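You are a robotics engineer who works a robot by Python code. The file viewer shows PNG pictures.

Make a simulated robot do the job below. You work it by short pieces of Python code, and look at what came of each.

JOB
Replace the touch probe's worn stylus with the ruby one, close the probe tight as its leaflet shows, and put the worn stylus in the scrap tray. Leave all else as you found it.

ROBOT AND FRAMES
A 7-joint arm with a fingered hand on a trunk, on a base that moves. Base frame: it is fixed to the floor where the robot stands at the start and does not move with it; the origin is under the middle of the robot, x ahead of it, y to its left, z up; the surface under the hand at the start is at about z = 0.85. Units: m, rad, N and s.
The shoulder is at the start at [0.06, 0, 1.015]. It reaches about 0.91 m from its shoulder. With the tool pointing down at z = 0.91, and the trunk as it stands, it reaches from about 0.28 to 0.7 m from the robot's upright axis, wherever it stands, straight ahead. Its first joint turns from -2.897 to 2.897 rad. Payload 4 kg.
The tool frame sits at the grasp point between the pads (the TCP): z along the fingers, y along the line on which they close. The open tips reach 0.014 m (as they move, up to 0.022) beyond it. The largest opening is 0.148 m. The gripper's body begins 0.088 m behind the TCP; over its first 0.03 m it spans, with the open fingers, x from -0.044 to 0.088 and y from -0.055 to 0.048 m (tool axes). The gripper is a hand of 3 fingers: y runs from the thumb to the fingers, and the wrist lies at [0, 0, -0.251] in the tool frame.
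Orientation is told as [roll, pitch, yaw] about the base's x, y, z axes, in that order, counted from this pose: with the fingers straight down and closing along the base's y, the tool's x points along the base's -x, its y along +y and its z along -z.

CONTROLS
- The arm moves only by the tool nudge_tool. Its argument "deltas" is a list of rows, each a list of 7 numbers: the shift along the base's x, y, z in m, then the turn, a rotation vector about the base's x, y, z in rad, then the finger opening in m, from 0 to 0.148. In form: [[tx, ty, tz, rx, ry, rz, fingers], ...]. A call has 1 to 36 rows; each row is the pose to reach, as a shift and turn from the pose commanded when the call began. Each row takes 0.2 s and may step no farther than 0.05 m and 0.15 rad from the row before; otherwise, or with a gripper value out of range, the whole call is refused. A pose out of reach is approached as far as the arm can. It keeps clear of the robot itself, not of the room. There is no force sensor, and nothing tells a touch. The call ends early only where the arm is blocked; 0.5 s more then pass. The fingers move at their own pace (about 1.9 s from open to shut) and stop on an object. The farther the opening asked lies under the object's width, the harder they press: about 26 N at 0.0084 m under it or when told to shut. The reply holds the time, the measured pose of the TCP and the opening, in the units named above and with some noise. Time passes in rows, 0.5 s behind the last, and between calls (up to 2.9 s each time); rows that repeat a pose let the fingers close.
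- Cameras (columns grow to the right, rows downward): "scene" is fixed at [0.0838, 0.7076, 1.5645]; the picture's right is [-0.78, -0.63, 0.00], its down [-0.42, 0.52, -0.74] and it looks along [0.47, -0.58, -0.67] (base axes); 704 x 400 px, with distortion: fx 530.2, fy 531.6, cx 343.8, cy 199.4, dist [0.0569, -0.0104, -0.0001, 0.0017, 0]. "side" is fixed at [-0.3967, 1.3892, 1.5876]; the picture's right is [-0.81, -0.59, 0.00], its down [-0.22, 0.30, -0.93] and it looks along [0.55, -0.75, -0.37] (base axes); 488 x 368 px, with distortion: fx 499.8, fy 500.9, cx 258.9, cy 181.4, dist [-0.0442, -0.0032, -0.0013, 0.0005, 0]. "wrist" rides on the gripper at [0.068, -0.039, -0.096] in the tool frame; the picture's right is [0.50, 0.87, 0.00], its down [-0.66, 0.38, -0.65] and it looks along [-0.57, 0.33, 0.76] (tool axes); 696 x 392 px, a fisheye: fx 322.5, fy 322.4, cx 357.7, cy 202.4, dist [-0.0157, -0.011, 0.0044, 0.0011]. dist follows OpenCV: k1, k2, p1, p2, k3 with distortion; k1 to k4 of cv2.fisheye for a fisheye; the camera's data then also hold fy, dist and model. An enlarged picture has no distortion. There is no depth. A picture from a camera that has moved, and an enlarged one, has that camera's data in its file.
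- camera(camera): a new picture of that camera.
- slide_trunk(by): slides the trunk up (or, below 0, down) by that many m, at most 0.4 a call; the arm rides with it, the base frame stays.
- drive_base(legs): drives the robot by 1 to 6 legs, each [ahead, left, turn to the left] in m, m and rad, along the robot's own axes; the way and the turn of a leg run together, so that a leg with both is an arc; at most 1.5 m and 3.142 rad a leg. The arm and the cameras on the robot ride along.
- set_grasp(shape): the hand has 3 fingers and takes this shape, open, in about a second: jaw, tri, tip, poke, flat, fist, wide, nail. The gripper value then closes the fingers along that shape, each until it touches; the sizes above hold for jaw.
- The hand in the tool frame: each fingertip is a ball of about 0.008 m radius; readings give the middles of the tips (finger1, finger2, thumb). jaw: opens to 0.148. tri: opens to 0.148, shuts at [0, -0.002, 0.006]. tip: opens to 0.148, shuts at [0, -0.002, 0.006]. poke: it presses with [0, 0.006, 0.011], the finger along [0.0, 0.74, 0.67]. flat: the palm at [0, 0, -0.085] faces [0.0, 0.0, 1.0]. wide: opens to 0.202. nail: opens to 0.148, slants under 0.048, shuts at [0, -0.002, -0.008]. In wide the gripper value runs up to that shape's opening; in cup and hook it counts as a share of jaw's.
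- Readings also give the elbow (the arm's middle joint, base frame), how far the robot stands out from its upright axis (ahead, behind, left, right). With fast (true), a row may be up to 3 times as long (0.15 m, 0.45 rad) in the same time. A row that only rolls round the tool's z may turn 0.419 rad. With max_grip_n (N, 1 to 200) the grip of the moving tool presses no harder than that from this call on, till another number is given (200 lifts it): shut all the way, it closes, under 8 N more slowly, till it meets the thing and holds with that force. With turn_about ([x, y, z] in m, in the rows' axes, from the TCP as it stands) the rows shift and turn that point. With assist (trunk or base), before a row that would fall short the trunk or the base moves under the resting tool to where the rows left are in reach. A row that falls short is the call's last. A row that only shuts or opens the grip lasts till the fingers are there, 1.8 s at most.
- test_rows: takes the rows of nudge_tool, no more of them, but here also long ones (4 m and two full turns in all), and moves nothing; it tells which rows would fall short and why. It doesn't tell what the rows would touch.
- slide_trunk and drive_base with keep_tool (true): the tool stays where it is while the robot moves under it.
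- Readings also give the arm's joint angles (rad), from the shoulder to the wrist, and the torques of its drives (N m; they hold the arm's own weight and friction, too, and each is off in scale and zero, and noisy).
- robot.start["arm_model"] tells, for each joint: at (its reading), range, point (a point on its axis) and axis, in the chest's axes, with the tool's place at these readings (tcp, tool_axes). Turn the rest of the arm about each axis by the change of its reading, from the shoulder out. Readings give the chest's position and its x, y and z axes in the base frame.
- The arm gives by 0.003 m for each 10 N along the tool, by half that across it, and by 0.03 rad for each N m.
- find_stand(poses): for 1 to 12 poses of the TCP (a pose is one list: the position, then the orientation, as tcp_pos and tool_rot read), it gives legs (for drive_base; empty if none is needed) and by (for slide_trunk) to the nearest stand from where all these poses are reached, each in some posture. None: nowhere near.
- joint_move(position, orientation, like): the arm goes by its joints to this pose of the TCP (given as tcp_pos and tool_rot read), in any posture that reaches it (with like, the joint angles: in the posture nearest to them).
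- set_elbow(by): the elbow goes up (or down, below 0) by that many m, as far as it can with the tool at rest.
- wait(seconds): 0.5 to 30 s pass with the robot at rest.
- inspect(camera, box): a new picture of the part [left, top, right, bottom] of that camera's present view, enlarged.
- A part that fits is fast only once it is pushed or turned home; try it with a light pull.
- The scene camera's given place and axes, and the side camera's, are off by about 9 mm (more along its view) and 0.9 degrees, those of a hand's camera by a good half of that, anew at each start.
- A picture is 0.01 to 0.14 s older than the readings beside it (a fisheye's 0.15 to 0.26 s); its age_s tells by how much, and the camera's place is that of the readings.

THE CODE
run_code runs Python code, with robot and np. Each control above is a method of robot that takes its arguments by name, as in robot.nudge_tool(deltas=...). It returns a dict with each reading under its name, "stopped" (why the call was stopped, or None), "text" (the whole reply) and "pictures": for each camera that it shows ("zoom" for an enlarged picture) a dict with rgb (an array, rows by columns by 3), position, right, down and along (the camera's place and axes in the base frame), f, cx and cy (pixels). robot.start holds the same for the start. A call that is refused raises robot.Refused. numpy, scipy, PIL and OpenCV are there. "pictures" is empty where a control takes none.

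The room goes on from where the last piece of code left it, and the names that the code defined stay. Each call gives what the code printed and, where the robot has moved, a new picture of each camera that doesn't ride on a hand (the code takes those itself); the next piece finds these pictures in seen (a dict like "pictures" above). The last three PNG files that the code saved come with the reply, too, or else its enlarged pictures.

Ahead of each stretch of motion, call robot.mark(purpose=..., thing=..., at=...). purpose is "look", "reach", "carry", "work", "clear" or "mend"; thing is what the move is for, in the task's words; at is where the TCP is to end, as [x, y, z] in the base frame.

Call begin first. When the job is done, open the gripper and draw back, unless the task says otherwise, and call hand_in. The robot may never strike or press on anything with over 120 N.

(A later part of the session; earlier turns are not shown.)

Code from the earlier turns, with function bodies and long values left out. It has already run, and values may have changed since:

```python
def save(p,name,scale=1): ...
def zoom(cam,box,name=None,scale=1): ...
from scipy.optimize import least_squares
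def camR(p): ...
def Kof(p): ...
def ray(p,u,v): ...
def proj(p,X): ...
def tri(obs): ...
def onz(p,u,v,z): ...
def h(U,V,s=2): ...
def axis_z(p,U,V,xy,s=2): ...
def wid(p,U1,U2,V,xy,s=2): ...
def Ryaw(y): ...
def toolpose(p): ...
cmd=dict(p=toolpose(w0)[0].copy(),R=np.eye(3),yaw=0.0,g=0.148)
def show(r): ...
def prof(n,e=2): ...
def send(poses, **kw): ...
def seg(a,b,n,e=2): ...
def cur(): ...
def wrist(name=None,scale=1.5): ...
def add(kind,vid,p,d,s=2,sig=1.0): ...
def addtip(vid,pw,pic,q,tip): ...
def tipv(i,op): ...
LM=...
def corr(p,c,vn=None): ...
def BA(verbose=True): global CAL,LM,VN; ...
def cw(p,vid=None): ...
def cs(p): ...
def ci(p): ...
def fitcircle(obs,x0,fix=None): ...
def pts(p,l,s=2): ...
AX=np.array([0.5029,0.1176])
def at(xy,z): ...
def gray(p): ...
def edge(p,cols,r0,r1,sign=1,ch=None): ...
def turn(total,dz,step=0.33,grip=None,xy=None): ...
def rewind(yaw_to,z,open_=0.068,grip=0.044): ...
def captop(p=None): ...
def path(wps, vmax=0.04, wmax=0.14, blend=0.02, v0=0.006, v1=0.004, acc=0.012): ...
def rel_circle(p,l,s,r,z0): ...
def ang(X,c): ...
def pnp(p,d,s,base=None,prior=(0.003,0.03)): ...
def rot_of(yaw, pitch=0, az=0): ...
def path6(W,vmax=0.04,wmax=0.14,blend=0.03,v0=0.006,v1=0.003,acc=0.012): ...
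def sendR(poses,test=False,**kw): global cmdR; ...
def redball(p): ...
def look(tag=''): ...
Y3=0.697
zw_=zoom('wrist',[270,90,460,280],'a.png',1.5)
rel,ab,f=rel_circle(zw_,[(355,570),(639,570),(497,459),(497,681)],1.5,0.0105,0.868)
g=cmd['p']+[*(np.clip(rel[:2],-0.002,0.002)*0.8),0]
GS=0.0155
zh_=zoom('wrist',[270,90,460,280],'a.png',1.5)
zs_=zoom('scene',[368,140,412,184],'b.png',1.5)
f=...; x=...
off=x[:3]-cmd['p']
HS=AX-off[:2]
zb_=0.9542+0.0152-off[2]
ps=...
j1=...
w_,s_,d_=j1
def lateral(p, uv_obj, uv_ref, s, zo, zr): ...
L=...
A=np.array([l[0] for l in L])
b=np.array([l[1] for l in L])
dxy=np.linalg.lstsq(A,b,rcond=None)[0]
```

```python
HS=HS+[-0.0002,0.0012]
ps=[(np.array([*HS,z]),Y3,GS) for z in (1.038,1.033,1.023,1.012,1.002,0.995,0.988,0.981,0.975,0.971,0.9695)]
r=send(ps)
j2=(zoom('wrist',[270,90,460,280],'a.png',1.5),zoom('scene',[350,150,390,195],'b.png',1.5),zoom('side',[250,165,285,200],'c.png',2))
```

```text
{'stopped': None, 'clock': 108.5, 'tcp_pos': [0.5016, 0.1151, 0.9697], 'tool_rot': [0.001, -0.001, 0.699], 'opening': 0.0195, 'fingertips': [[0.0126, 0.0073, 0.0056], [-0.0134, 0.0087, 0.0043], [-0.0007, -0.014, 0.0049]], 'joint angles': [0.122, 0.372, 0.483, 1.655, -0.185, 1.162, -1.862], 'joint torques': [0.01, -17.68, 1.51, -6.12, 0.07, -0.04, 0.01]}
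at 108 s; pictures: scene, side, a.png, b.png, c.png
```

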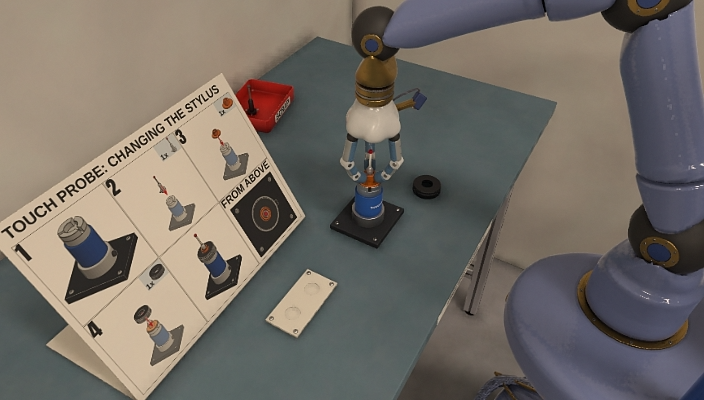

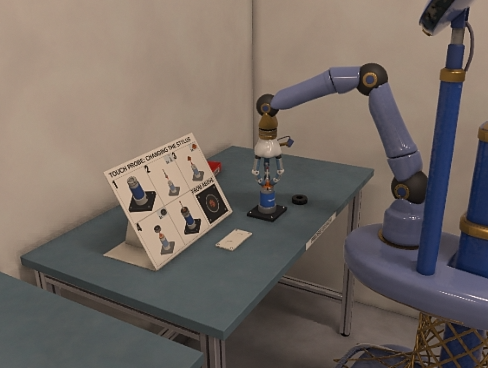

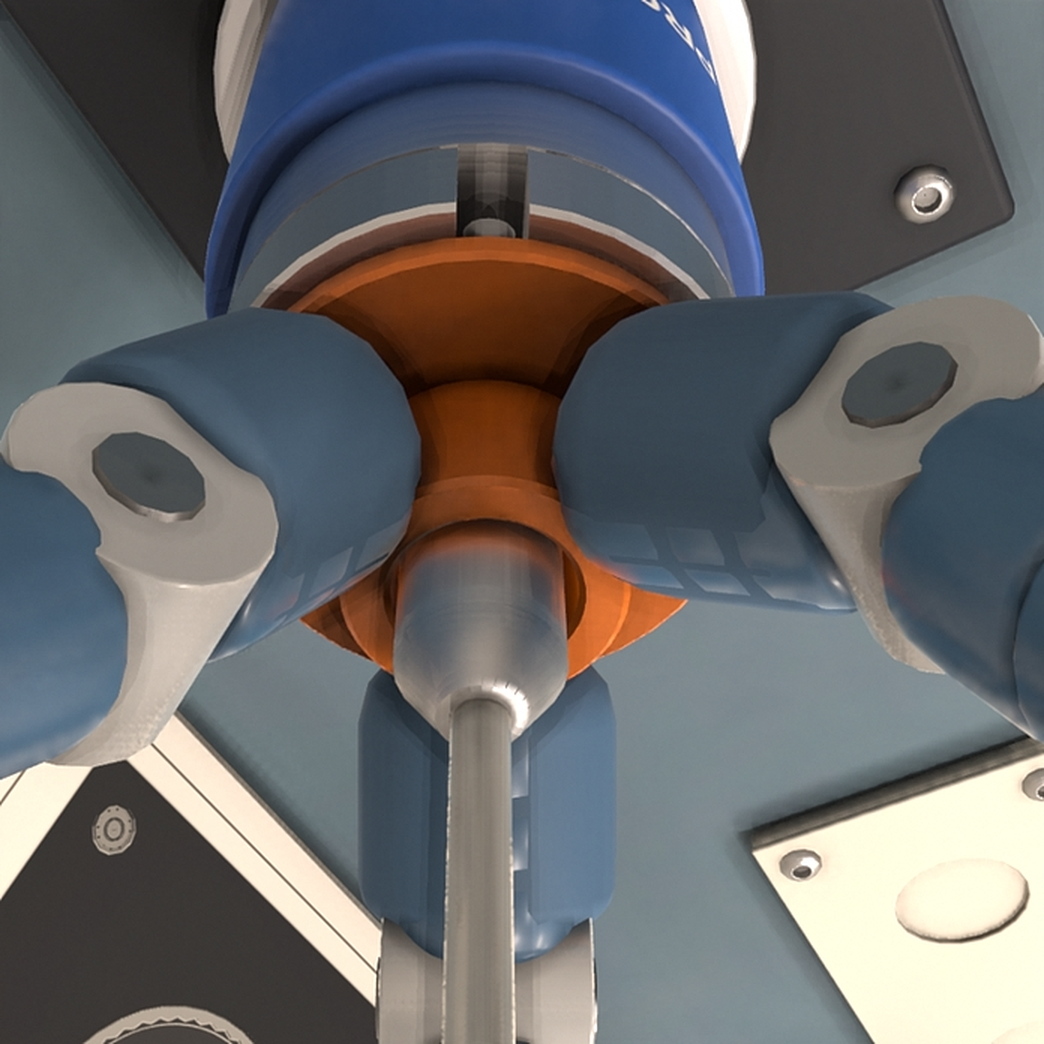

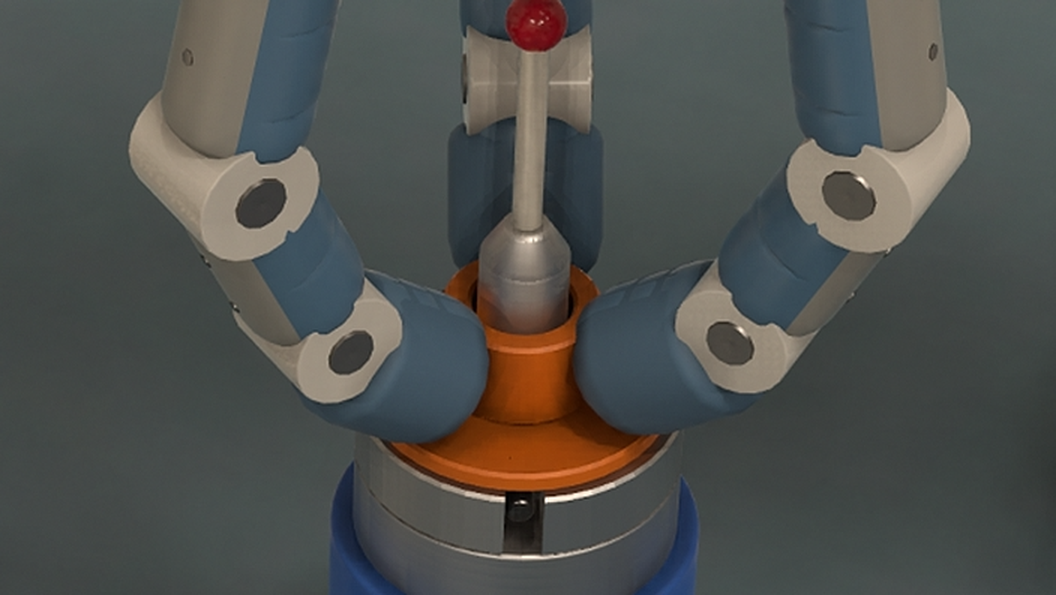

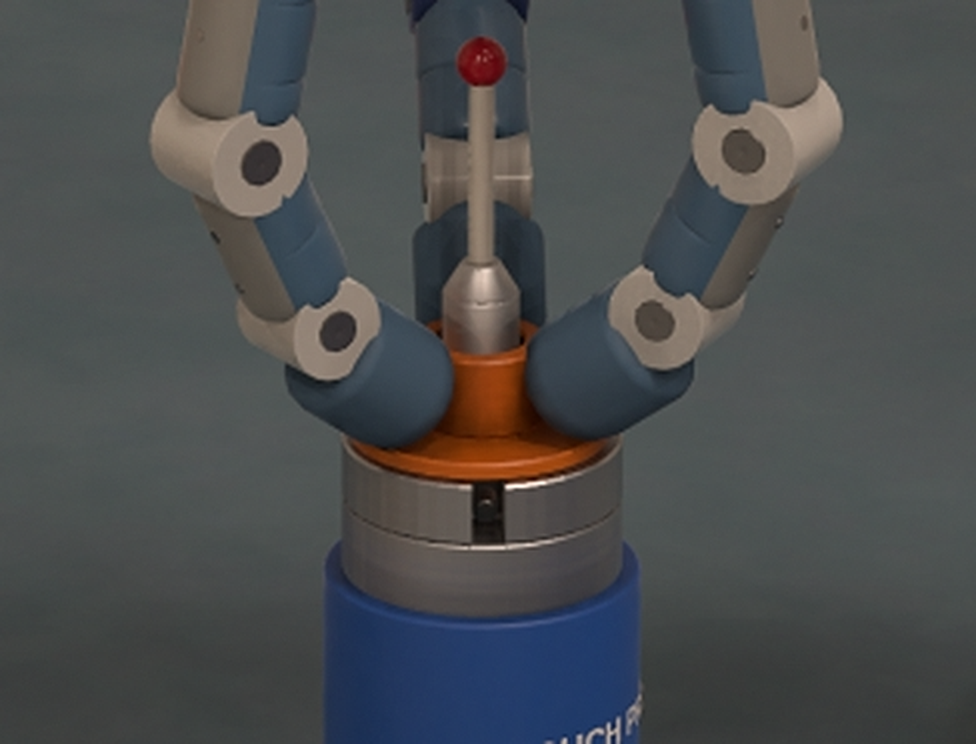

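```python
robot.mark(purpose='clear',thing='orange sleeve',at=[0.502,0.116,1.05])
g=np.array([*HS,0.9690])
r=send([(g,Y3,GS),(g,Y3,0.04)])
z=zoom('side',[250,165,285,200],'c.png',2)
robot.mark(purpose='reach',thing="probe's cap",at=[0.4625,-0.029,0.866])
CG=np.array([0.4626,-0.0286]); Y4=0.9
ps=path([([*HS,1.066],Y3,0.042),([*CG,1.02],Y4,0.076),([*CG,0.8662],Y4,0.076)],blend=0.022,v0=0.008,v1=0.0015); ps.append(ps[-1])
for p in ps: print(p[0],round(p[2],3))
r=send(ps)
k0=(zoom('wrist',[260,80,470,290],'a.png',1.5),zoom('scene',[400,160,455,210],'b.png',1.5))
```

```text
{'stopped': None, 'clock': 110.1, 'tcp_pos': [0.5016, 0.1152, 0.9696], 'tool_rot': [0.001, -0.001, 0.699], 'opening': 0.0397, 'fingertips': [[0.0241, 0.0138, 0.0059], [-0.0241, 0.0143, 0.0059], [-0.0002, -0.0274, 0.0062]], 'joint angles': [0.122, 0.372, 0.483, 1.655, -0.185, 1.162, -1.862], 'joint torques': [-0.08, -17.19, 1.41, -6.1, 0.02, -0.07, 0.01]}
[0.5016 0.1157 0.977 ] 0.04
[0.5016 0.1157 0.9969] 0.041
[0.5016 0.1157 1.0288] 0.041
[0.4982 0.1029 1.0609] 0.045
[0.4882 0.066  1.0502] 0.054
[0.4782 0.0292 1.0384] 0.062
[ 0.4683 -0.0076  1.0267] 0.071
[ 0.4626 -0.0286  0.9973] 0.076
[ 0.4626 -0.0286  0.9574] 0.076
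[ 0.4626 -0.0286  0.9224] 0.076
[ 0.4626 -0.0286  0.8958] 0.076
[ 0.4626 -0.0286  0.8776] 0.076
[ 0.4626 -0.0286  0.8677] 0.076
[ 0.4626 -0.0286  0.8662] 0.076
[ 0.4626 -0.0286  0.8662] 0.076
{'stopped': None, 'clock': 113.3, 'tcp_pos': [0.4626, -0.0286, 0.8667], 'tool_rot': [0.002, -0.003, 0.898], 'opening': 0.0757, 'fingertips': [[0.0402, 0.0228, 0.0063], [-0.0407, 0.023, 0.0063], [0.0003, -0.0459, 0.0062]], 'joint angles': [0.391, 0.367, 0.37, 2.007, -0.178, 0.799, -2.384], 'joint torques': [0.29, -16.72, 0.92, -4.87, -0.01, -0.13, -0.04]}
at 113 s; pictures: scene, side, c.png, a.png, b.png
```

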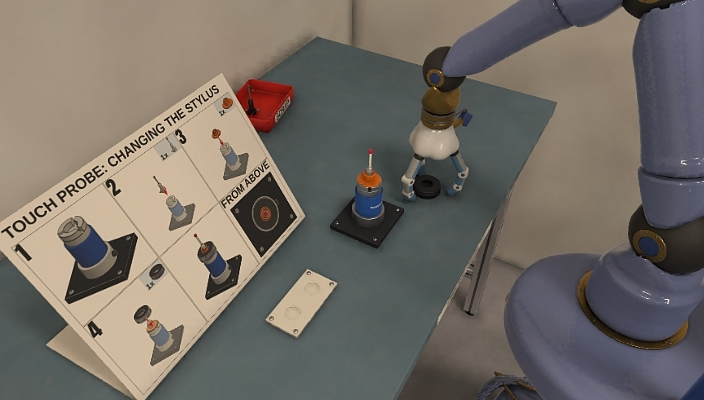

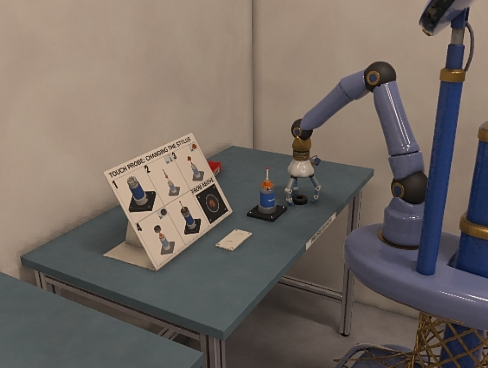

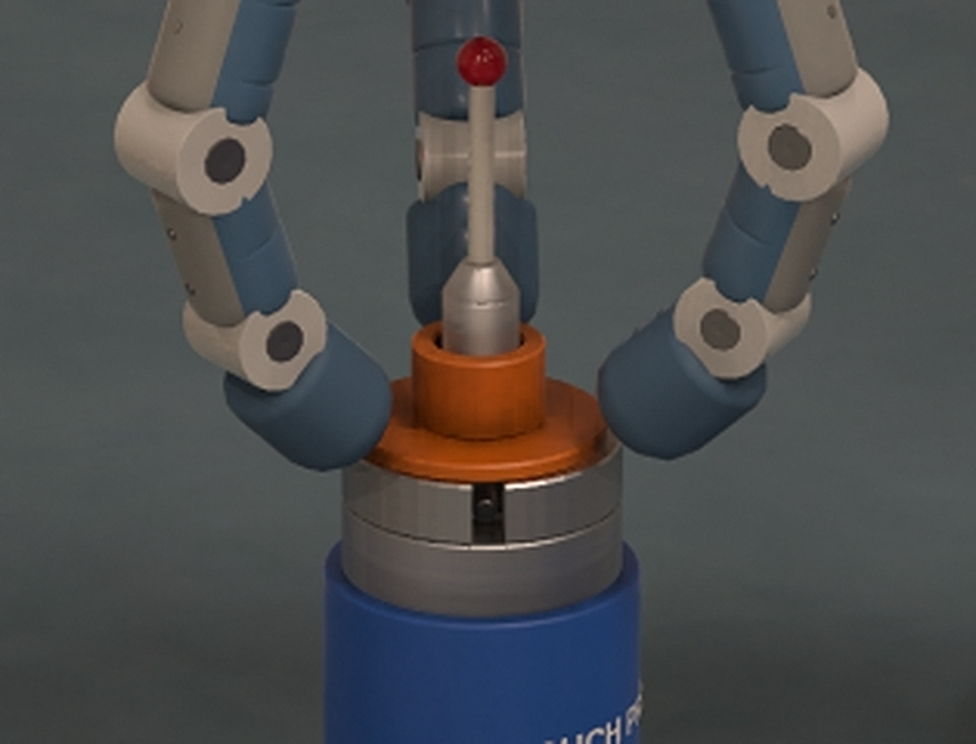

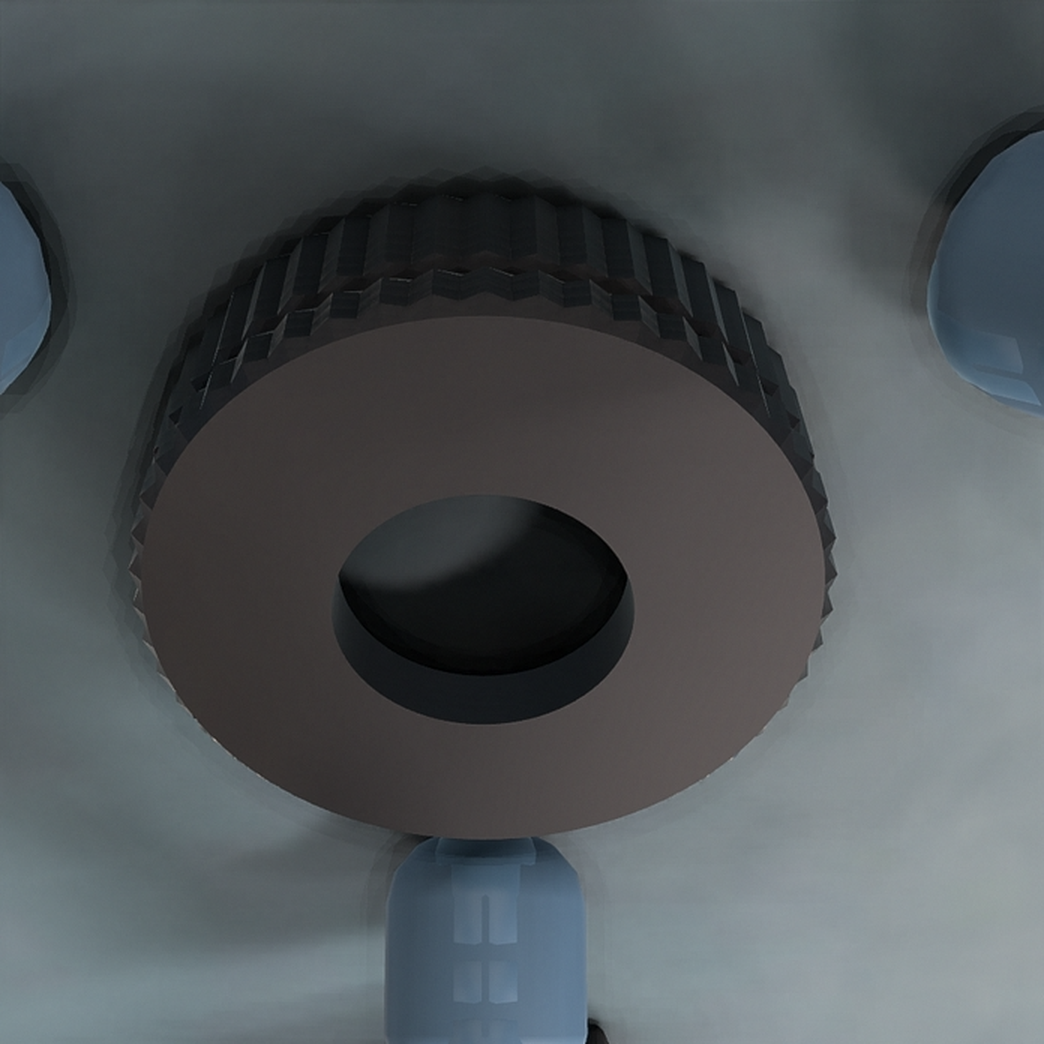

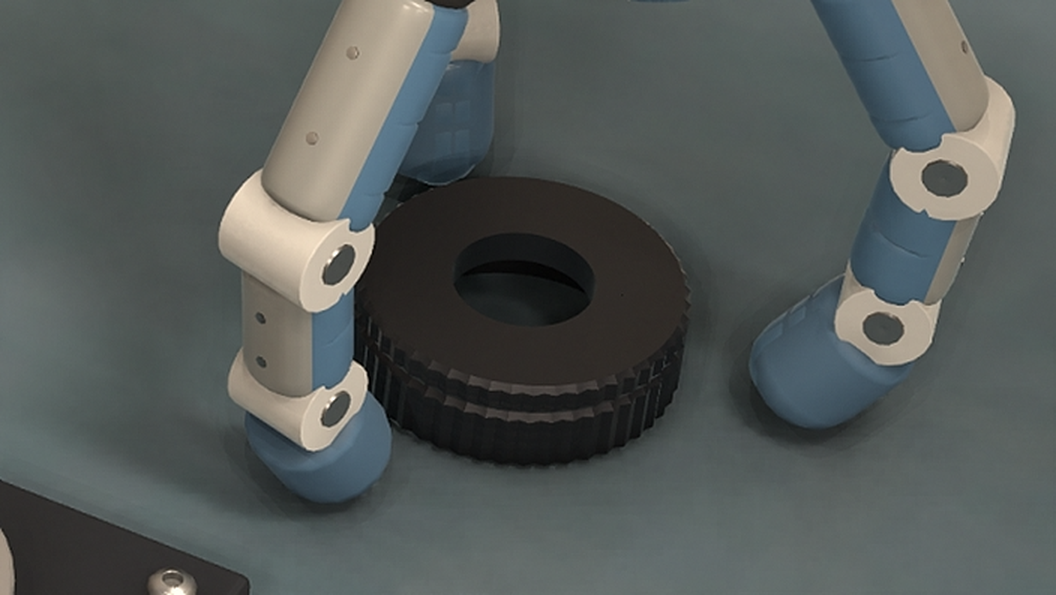

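```python
rel,ab,f=rel_circle(k0[0],[(141,572),(826,572),(484,316),(484,839)],1.5,0.0267,0.868); print(rel,ab,f)
rel2,ab,f=rel_circle(k0[0],[(332,610),(635,610),(484,494),(484,724)],1.5,0.0119,0.868); print(rel2,ab,f)
GC=0.0485
g=cmd['p']+[*(np.clip(rel[:2],-0.002,0.002)*0.6),0]; print(g)
r=send([(g,Y4,0.064),(g,Y4,GC)])
k1=(zoom('wrist',[260,80,470,290],'a.png',1.5),zoom('scene',[400,160,455,210],'b.png',1.5),zoom('side',[280,175,320,215],'c.png',2))
```

```text
[0.002  0.0024 0.0027] [ 0.4643 -0.0276  0.8682] [ 0.04  0.04 -0.05 -0.03 -0.  ]
[0.002  0.0022 0.003 ] [ 0.4643 -0.0278  0.8684] [-0. -0.  0.  0. -0.]
[ 0.4638 -0.0274  0.8662]
{'stopped': None, 'clock': 114.7, 'tcp_pos': [0.4634, -0.0289, 0.8668], 'tool_rot': [0.002, -0.005, 0.898], 'opening': 0.0511, 'fingertips': [[0.0288, 0.0153, 0.0059], [-0.028, 0.016, 0.0055], [0.0003, -0.0321, 0.0049]], 'joint angles': [0.387, 0.368, 0.372, 2.004, -0.178, 0.801, -2.382], 'joint torques': [-0.03, -16.48, 1.19, -5.14, 0.02, -0.07, 0.0]}
at 115 s; pictures: scene, side, a.png, b.png, c.png
```

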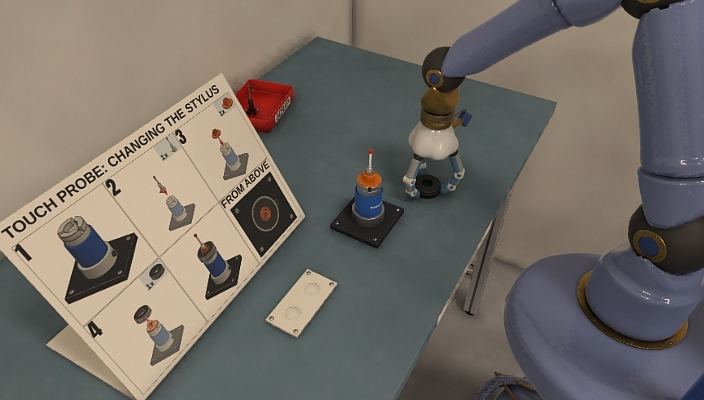

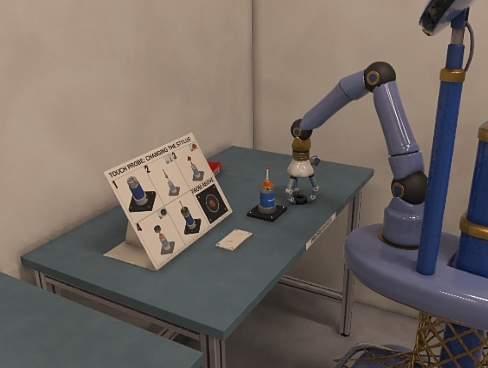

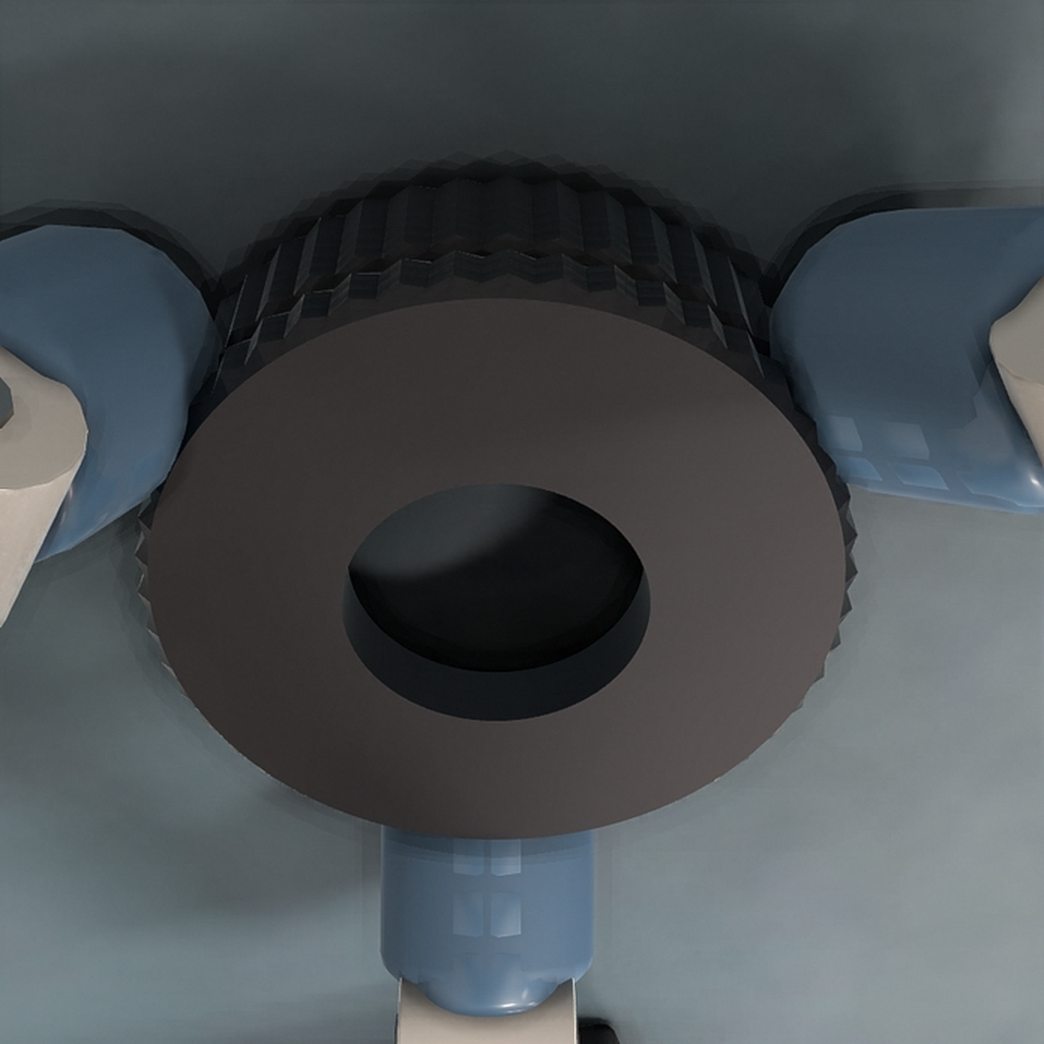

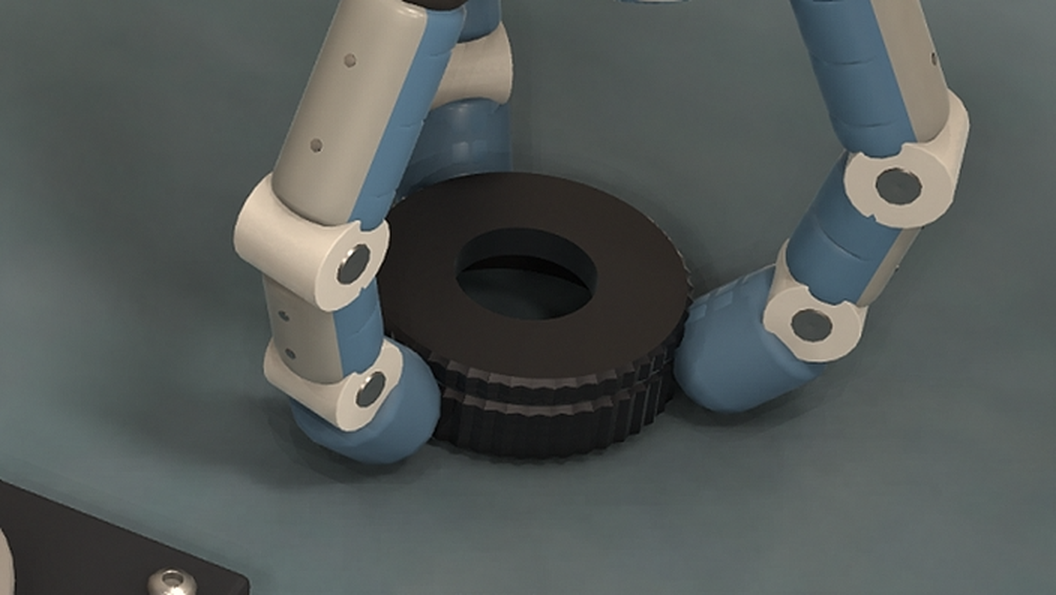

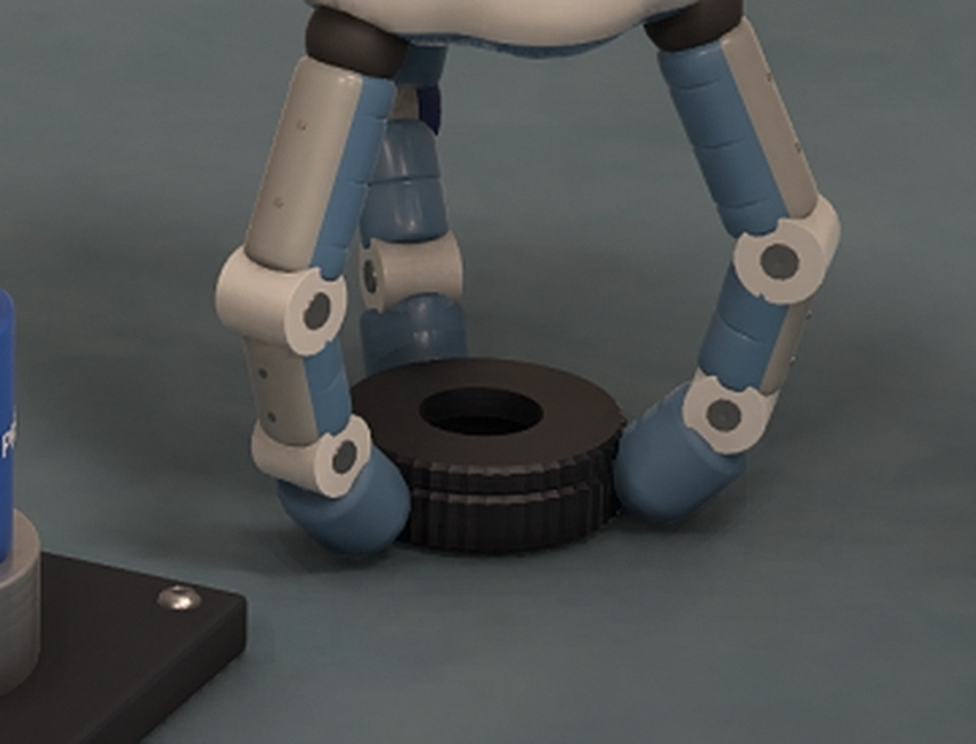

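```python
rel,ab,f=rel_circle(k1[0],[(148,565),(846,565),(497,298),(497,839)],1.5,0.0267,0.868); print(rel,ab,f)
rel2,ab,f=rel_circle(k1[0],[(343,604),(651,604),(497,483),(497,721)],1.5,0.0119,0.868); print(rel2,ab,f)
Y5=1.62
o=Ryaw(Y5-Y4)@((rel+rel2)/2); print(o)
HC=AX-o[:2]+[0.0003,0.0005]; capdz=0.8687-cmd['p'][2]; print(HC,capdz)
zc=lambda top: top-capdz
robot.mark(purpose='carry',thing="probe's cap onto the probe",at=[0.503,0.118,0.964])
ps=path([([*cmd['p'][:2],0.95],Y4,GC),([0.475,0.02,1.056],1.25,GC),([*HC,1.058],Y5,GC),([*HC,zc(0.980)],Y5,GC)],blend=0.025,v0=0.005,v1=0.0015); ps.append(ps[-1])
for p in ps: print(p[0],round(p[1],2))
r=send(ps)
def look2(): return (zoom('wrist',[260,60,470,270],'a.png',1.5),zoom('scene',[348,150,392,198],'b.png',1.5),zoom('side',[250,165,285,200],'c.png',2))
k2=look2()
```

```text
[0.0007 0.0005 0.0044] [ 0.4644 -0.0278  0.8707] [-0.1  -0.1   0.12  0.08 -0.  ]
[0.0006 0.0002 0.0046] [ 0.4644 -0.028   0.871 ] [-0.09 -0.09  0.09  0.08 -0.  ]
[0.0003 0.0007 0.0045]
[0.5029 0.1174] 0.0025000000000000577
[ 0.4638 -0.0274  0.8711] 0.9
[ 0.4638 -0.0274  0.8876] 0.9
[ 0.4638 -0.0274  0.9159] 0.9
[ 0.4647 -0.0236  0.9546] 0.93
[ 0.4681 -0.0092  0.9906] 1.03
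[0.4718 0.0066 1.026 ] 1.15
[0.4777 0.0292 1.0537] 1.28
[0.4876 0.0641 1.0569] 1.42
[0.4979 0.1    1.0572] 1.55
[0.5029 0.1174 1.0325] 1.62
[0.5029 0.1174 1.0065] 1.62
[0.5029 0.1174 0.9886] 1.62
[0.5029 0.1174 0.979 ] 1.62
[0.5029 0.1174 0.9775] 1.62
[0.5029 0.1174 0.9775] 1.62
{'stopped': None, 'clock': 117.8, 'tcp_pos': [0.5034, 0.1174, 0.9775], 'tool_rot': [0.002, 0.006, 1.622], 'opening': 0.0514, 'fingertips': [[0.0288, 0.0173, 0.0058], [-0.028, 0.016, 0.0055], [0.0003, -0.0321, 0.0049]], 'joint angles': [0.188, 0.389, 0.585, 1.627, -0.232, 1.197, -2.744], 'joint torques': [0.18, -17.81, 1.95, -6.06, 0.0, -0.14, 0.01]}
at 118 s; pictures: scene, side, a.png, b.png, c.png
```

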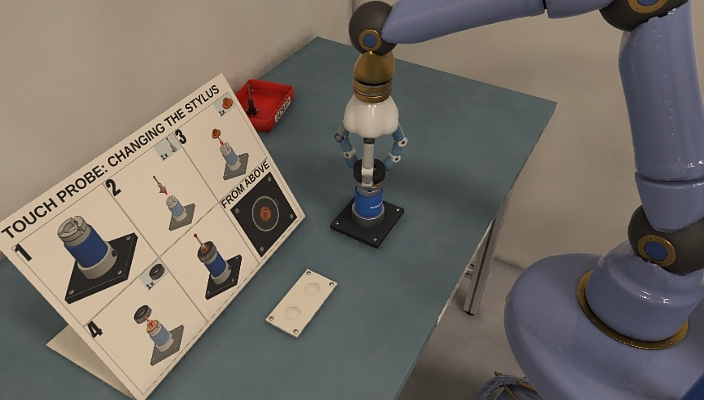

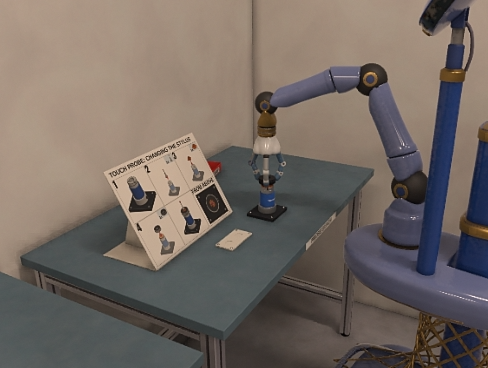

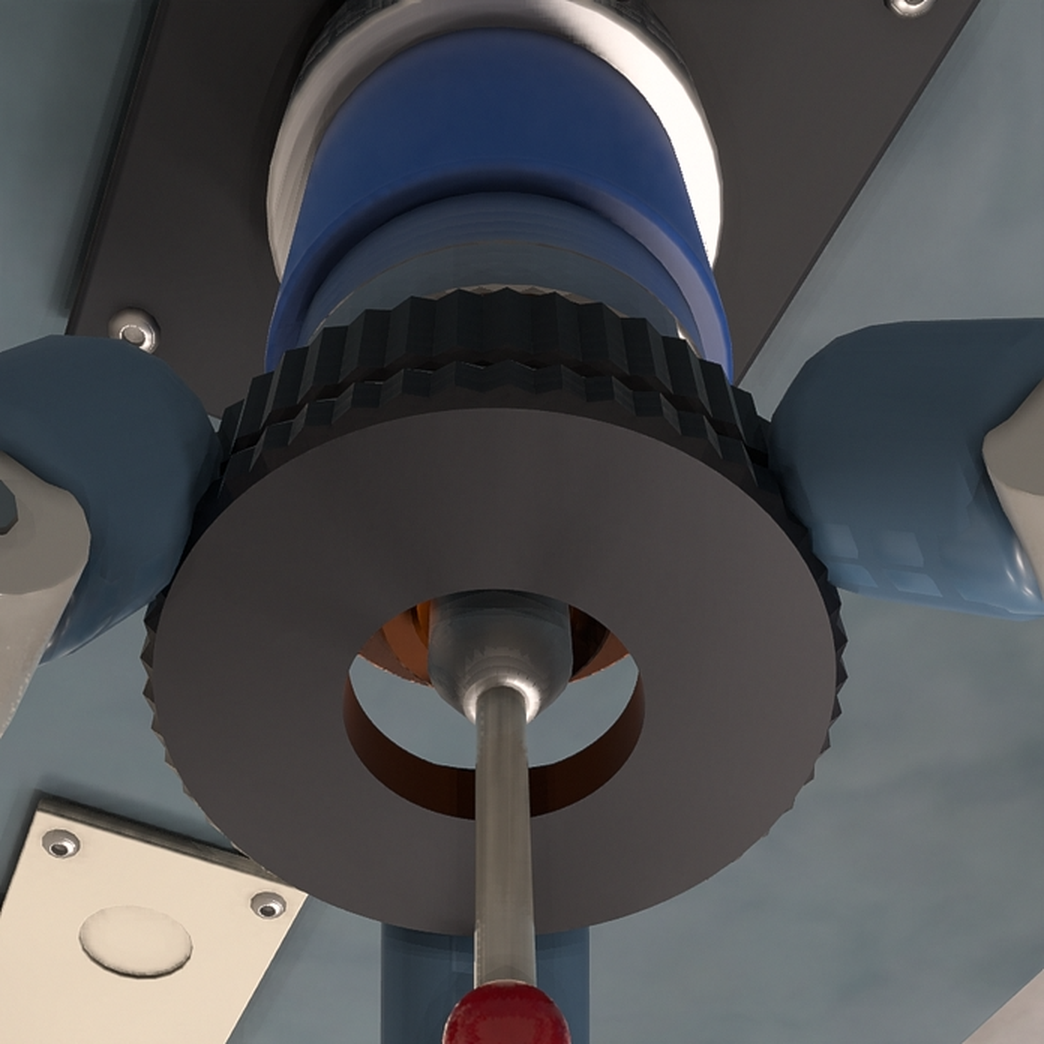

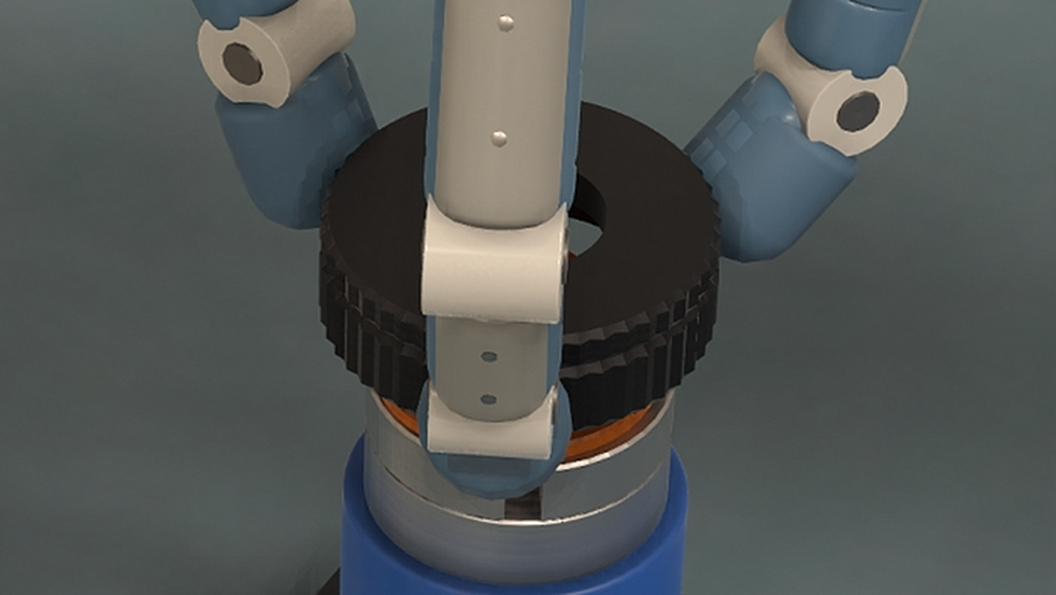

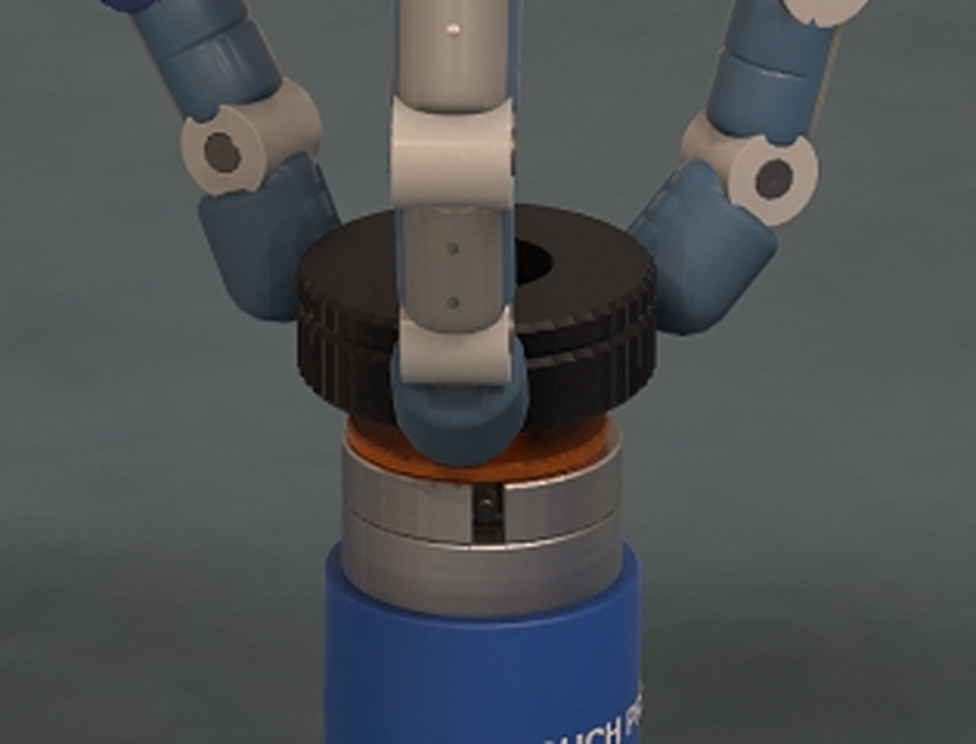

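```python
w_,s_,d_=k2
x,f=pnp(w_,[(LM['A'],(133,331)),(LM['s4'],(60,843)),(LM['s1'],(268,905)),(np.array([*AX,0.9828]),(501,699))],1.5,prior=(0.002,0.005)); print(x,f.round(1))
c=corr(w_,CAL['w'],x)
print('neck ring check',fitcircle(pts(c,[(500,191),(330,275),(660,262)],1.5),[*AX,.932,.022],fix={2:0.932,3:0.022}))
print('cap top wrist+side+scene',fitcircle(pts(c,[(153,668),(835,668),(494,407),(440,933),(555,931)],1.5)+pts(ci(d_),[(380,214),(570,211),(540,205)])+pts(cs(s_),[(390,126),(640,122),(590,328)],1.5),[*AX,.981,.0267],fix={3:.0267}))
print('hole',fitcircle(pts(c,[(344,705),(645,705),(494,589),(470,817)],1.5),[*AX,.981,.0119],fix={3:.0119}))
print('cap wrist only',fitcircle(pts(c,[(153,668),(835,668),(494,407),(440,933),(555,931)],1.5),[*AX,.981,.0267],fix={3:.0267}))
print(wid(ci(d_),297,657,267,AX), captop(d_) if False else [edge(d_,cc,95,120,-1) for cc in [(270,280),(280,290),(290,300)]])
print('sleeve',wid(ci(z),412,546,343,AX),axis_z(ci(z),479,343,AX)[0])
```

```text
[-0.0011 -0.0008  0.0024  0.0005 -0.0013 -0.0043] [ 0.4 -0.7  0.5  1.4 -1.  -0.8  0.   0.2 -0.6 -0.4  1.2  0.1 -0.3 -0.9]
neck ring check (array([0.5023, 0.1179, 0.932 , 0.022 ]), array([ 0.14, -0.1 , -0.11, -0.  , -0.01]))
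cap top wrist+side+scene (array([0.5024, 0.1189, 0.9827, 0.0267]), array([ 0.39, -0.13,  0.16,  0.22,  0.03, -0.64,  0.13,  0.3 , -0.41,
       -0.13, -0.57, -0.07]))
hole (array([0.5026, 0.119 , 0.9828, 0.0119]), array([ 0.04,  0.04, -0.04, -0.04, -0.  ]))
cap wrist only (array([0.5029, 0.1188, 0.9831, 0.0267]), array([-0.02, -0.  ,  0.01,  0.05, -0.04, -0.  ]))
(np.float64(0.056), np.float64(0.9817)) [np.float64(103.02055702917772), np.float64(105.07440100882724), np.float64(107.79488859764089)]
sleeve (np.float64(0.0209), np.float64(0.9688)) [0.5031 0.1177 0.9688]
at 118 s; pictures: none, as the robot has not moved
```

```python
capdz=0.0049
HC=HC+[-0.0002,-0.0012]
ps=[(np.array([*HC,zc(t)]),Y5,GC) for t in (0.981,0.978,0.974,0.971,0.9685,0.9668,0.9660)]
r=send(ps)
k3=look2(); print(captop(k3[2]), 'thread start about 151.2')
```

```text
{'stopped': None, 'clock': 119.3, 'tcp_pos': [0.5021, 0.1162, 0.9682], 'tool_rot': [-0.005, -0.003, 1.621], 'opening': 0.0523, 'fingertips': [[0.0287, 0.016, 0.0048], [-0.027, 0.0155, 0.0056], [0.0003, -0.0321, 0.0049]], 'joint angles': [0.195, 0.393, 0.585, 1.656, -0.232, 1.157, -2.745], 'joint torques': [0.24, -8.61, 0.51, -1.06, 0.01, 0.01, -0.04]}
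[147.01, 151.46, 135.72] thread start about 151.2
at 119 s; pictures: scene, side, a.png, b.png, c.png
```

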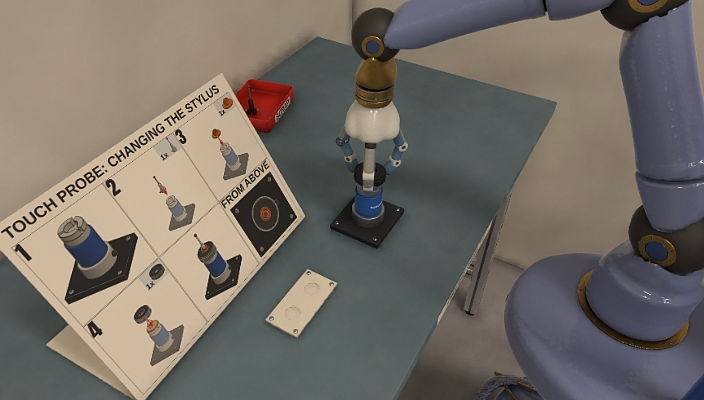

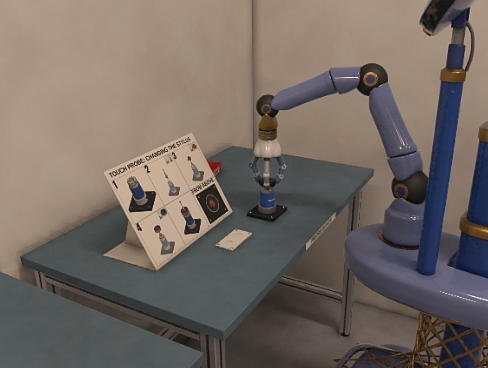

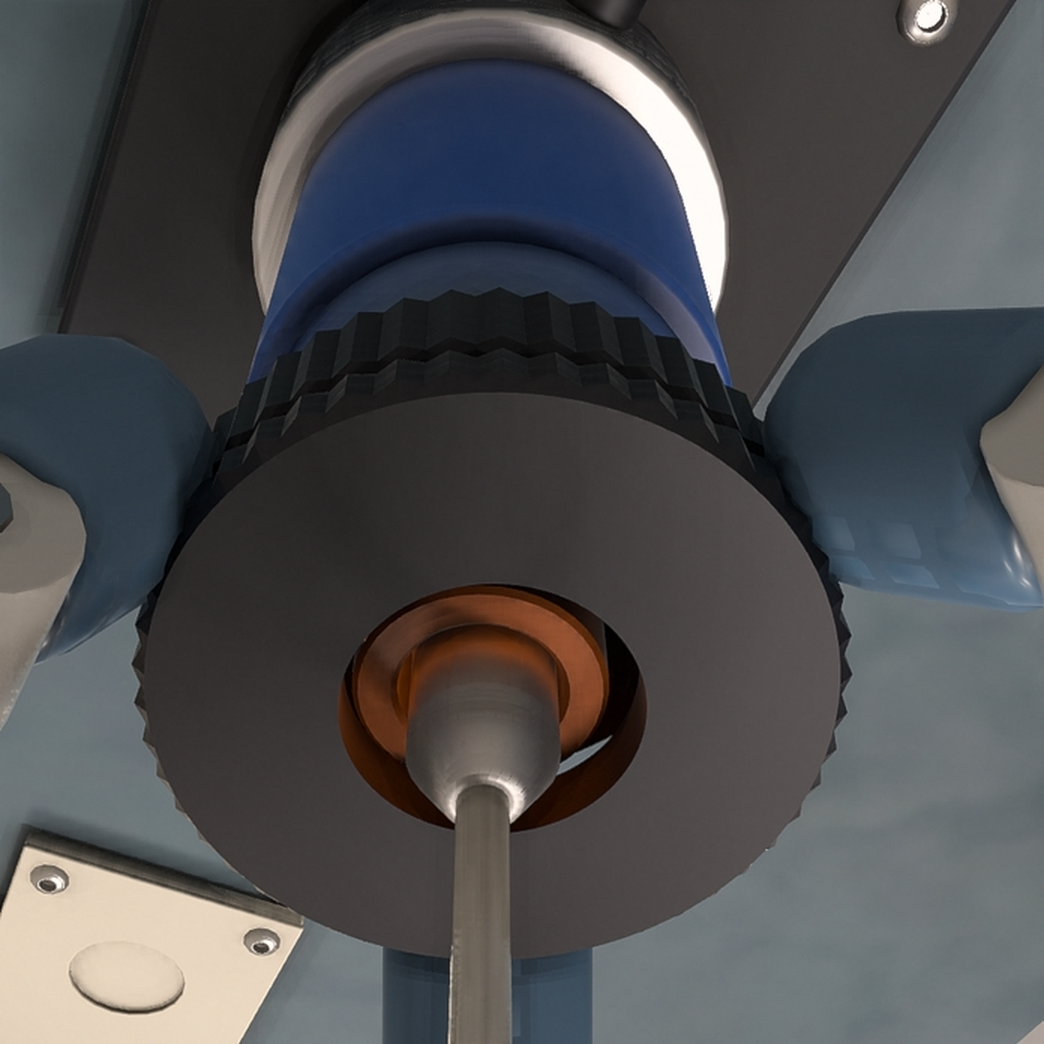

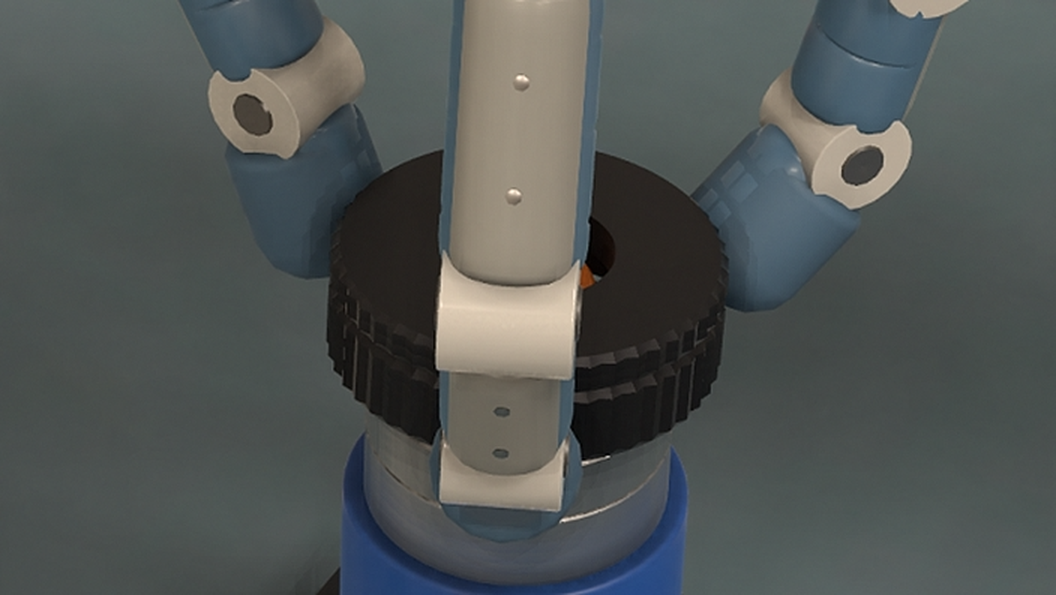

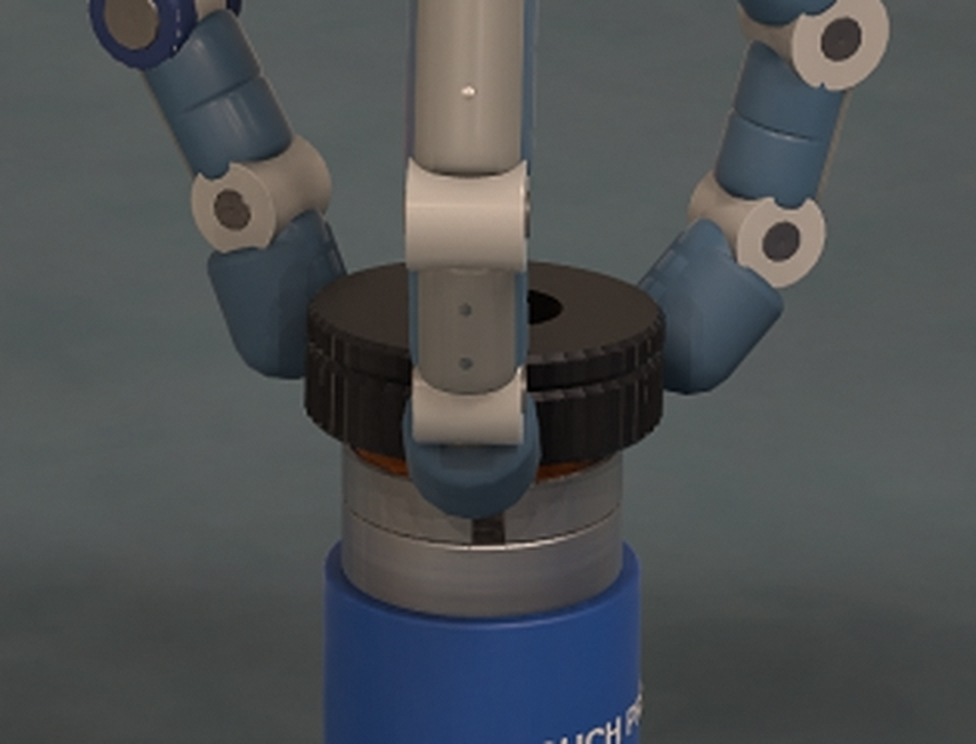

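```python
w_,s_,d_=k3
x,f=pnp(w_,[(LM['C'],(929,14)),(LM['s4'],(48,880)),(LM['s1'],(261,941)),(np.array([*AX,0.9828]),(483,798))],1.5,prior=(0.002,0.005)); print(x,f.round(1))
c=corr(w_,CAL['w'],x)
def fitc5(obs,x0,r):
    def f(x):
        n=np.array([x[3],x[4],1.]); n/=np.linalg.norm(n); out=[]
        for p,u,v in obs:
            o,d=ray(p,u,v); X=o+d*((x[:3]-o)@n)/(d@n); out.append(np.linalg.norm(X-x[:3])-r)
        return np.concatenate([np.array(out)*1000,x[3:]*1.0])
    s=least_squares(f,[*x0,0,0],x_scale=.001); return s.x,s.fun.round(2)
print('cap top',fitc5(pts(c,[(146,678),(840,678),(493,392),(400,948),(580,948),(250,478),(740,480)],1.5)+pts(ci(d_),[(380,268),(570,268),(620,283),(560,350)])+pts(cs(s_),[(400,164),(650,172),(600,353),(400,332)],1.5),[*AX,.975],.0267))
print('hole',fitcircle(pts(c,[(338,712),(648,712),(493,584),(440,824),(545,824)],1.5),[*AX,.975,.0119],fix={3:.0119}))
print('sleeve top',fitcircle(pts(c,[(356,685),(609,685),(483,592),(395,752),(572,752)],1.5),[*AX,.9697,.0105],fix={2:.9695}))
print('neck ring',fitcircle(pts(c,[(488,242),(330,312),(650,318)],1.5),[*AX,.932,.022],fix={2:0.932,3:0.022}))
zz=zoom('wrist',[320,170,400,250],'a.png',1.5)
```

```text
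[-0.0013  0.0005  0.0009 -0.0033 -0.0002 -0.003 ] [ 0.2  0.   0.7  0.4 -0.9 -0.6 -0.   0.1 -0.7  0.2  0.4 -0.8 -0.  -0.6]
cap top (array([ 0.5033,  0.1167,  0.9744,  0.0497, -0.0803]), array([-0.4 ,  0.57, -0.24, -0.52, -0.38, -0.68,  0.03,  0.19, -0.13,
       -0.65, -0.75,  0.28,  0.27,  0.25,  0.75,  0.05, -0.08]))
hole (array([0.5041, 0.1144, 0.9775, 0.0119]), array([-0.28, -0.26,  0.26,  0.15,  0.11, -0.  ]))
sleeve top (array([0.5026, 0.1183, 0.9695, 0.0101]), array([ 0.22,  0.19, -0.18, -0.13, -0.1 ,  0.  ]))
neck ring (array([0.5024, 0.1184, 0.932 , 0.022 ]), array([ 0.53, -0.37, -0.36, -0.  , -0.02]))
at 119 s; pictures: a.png
```

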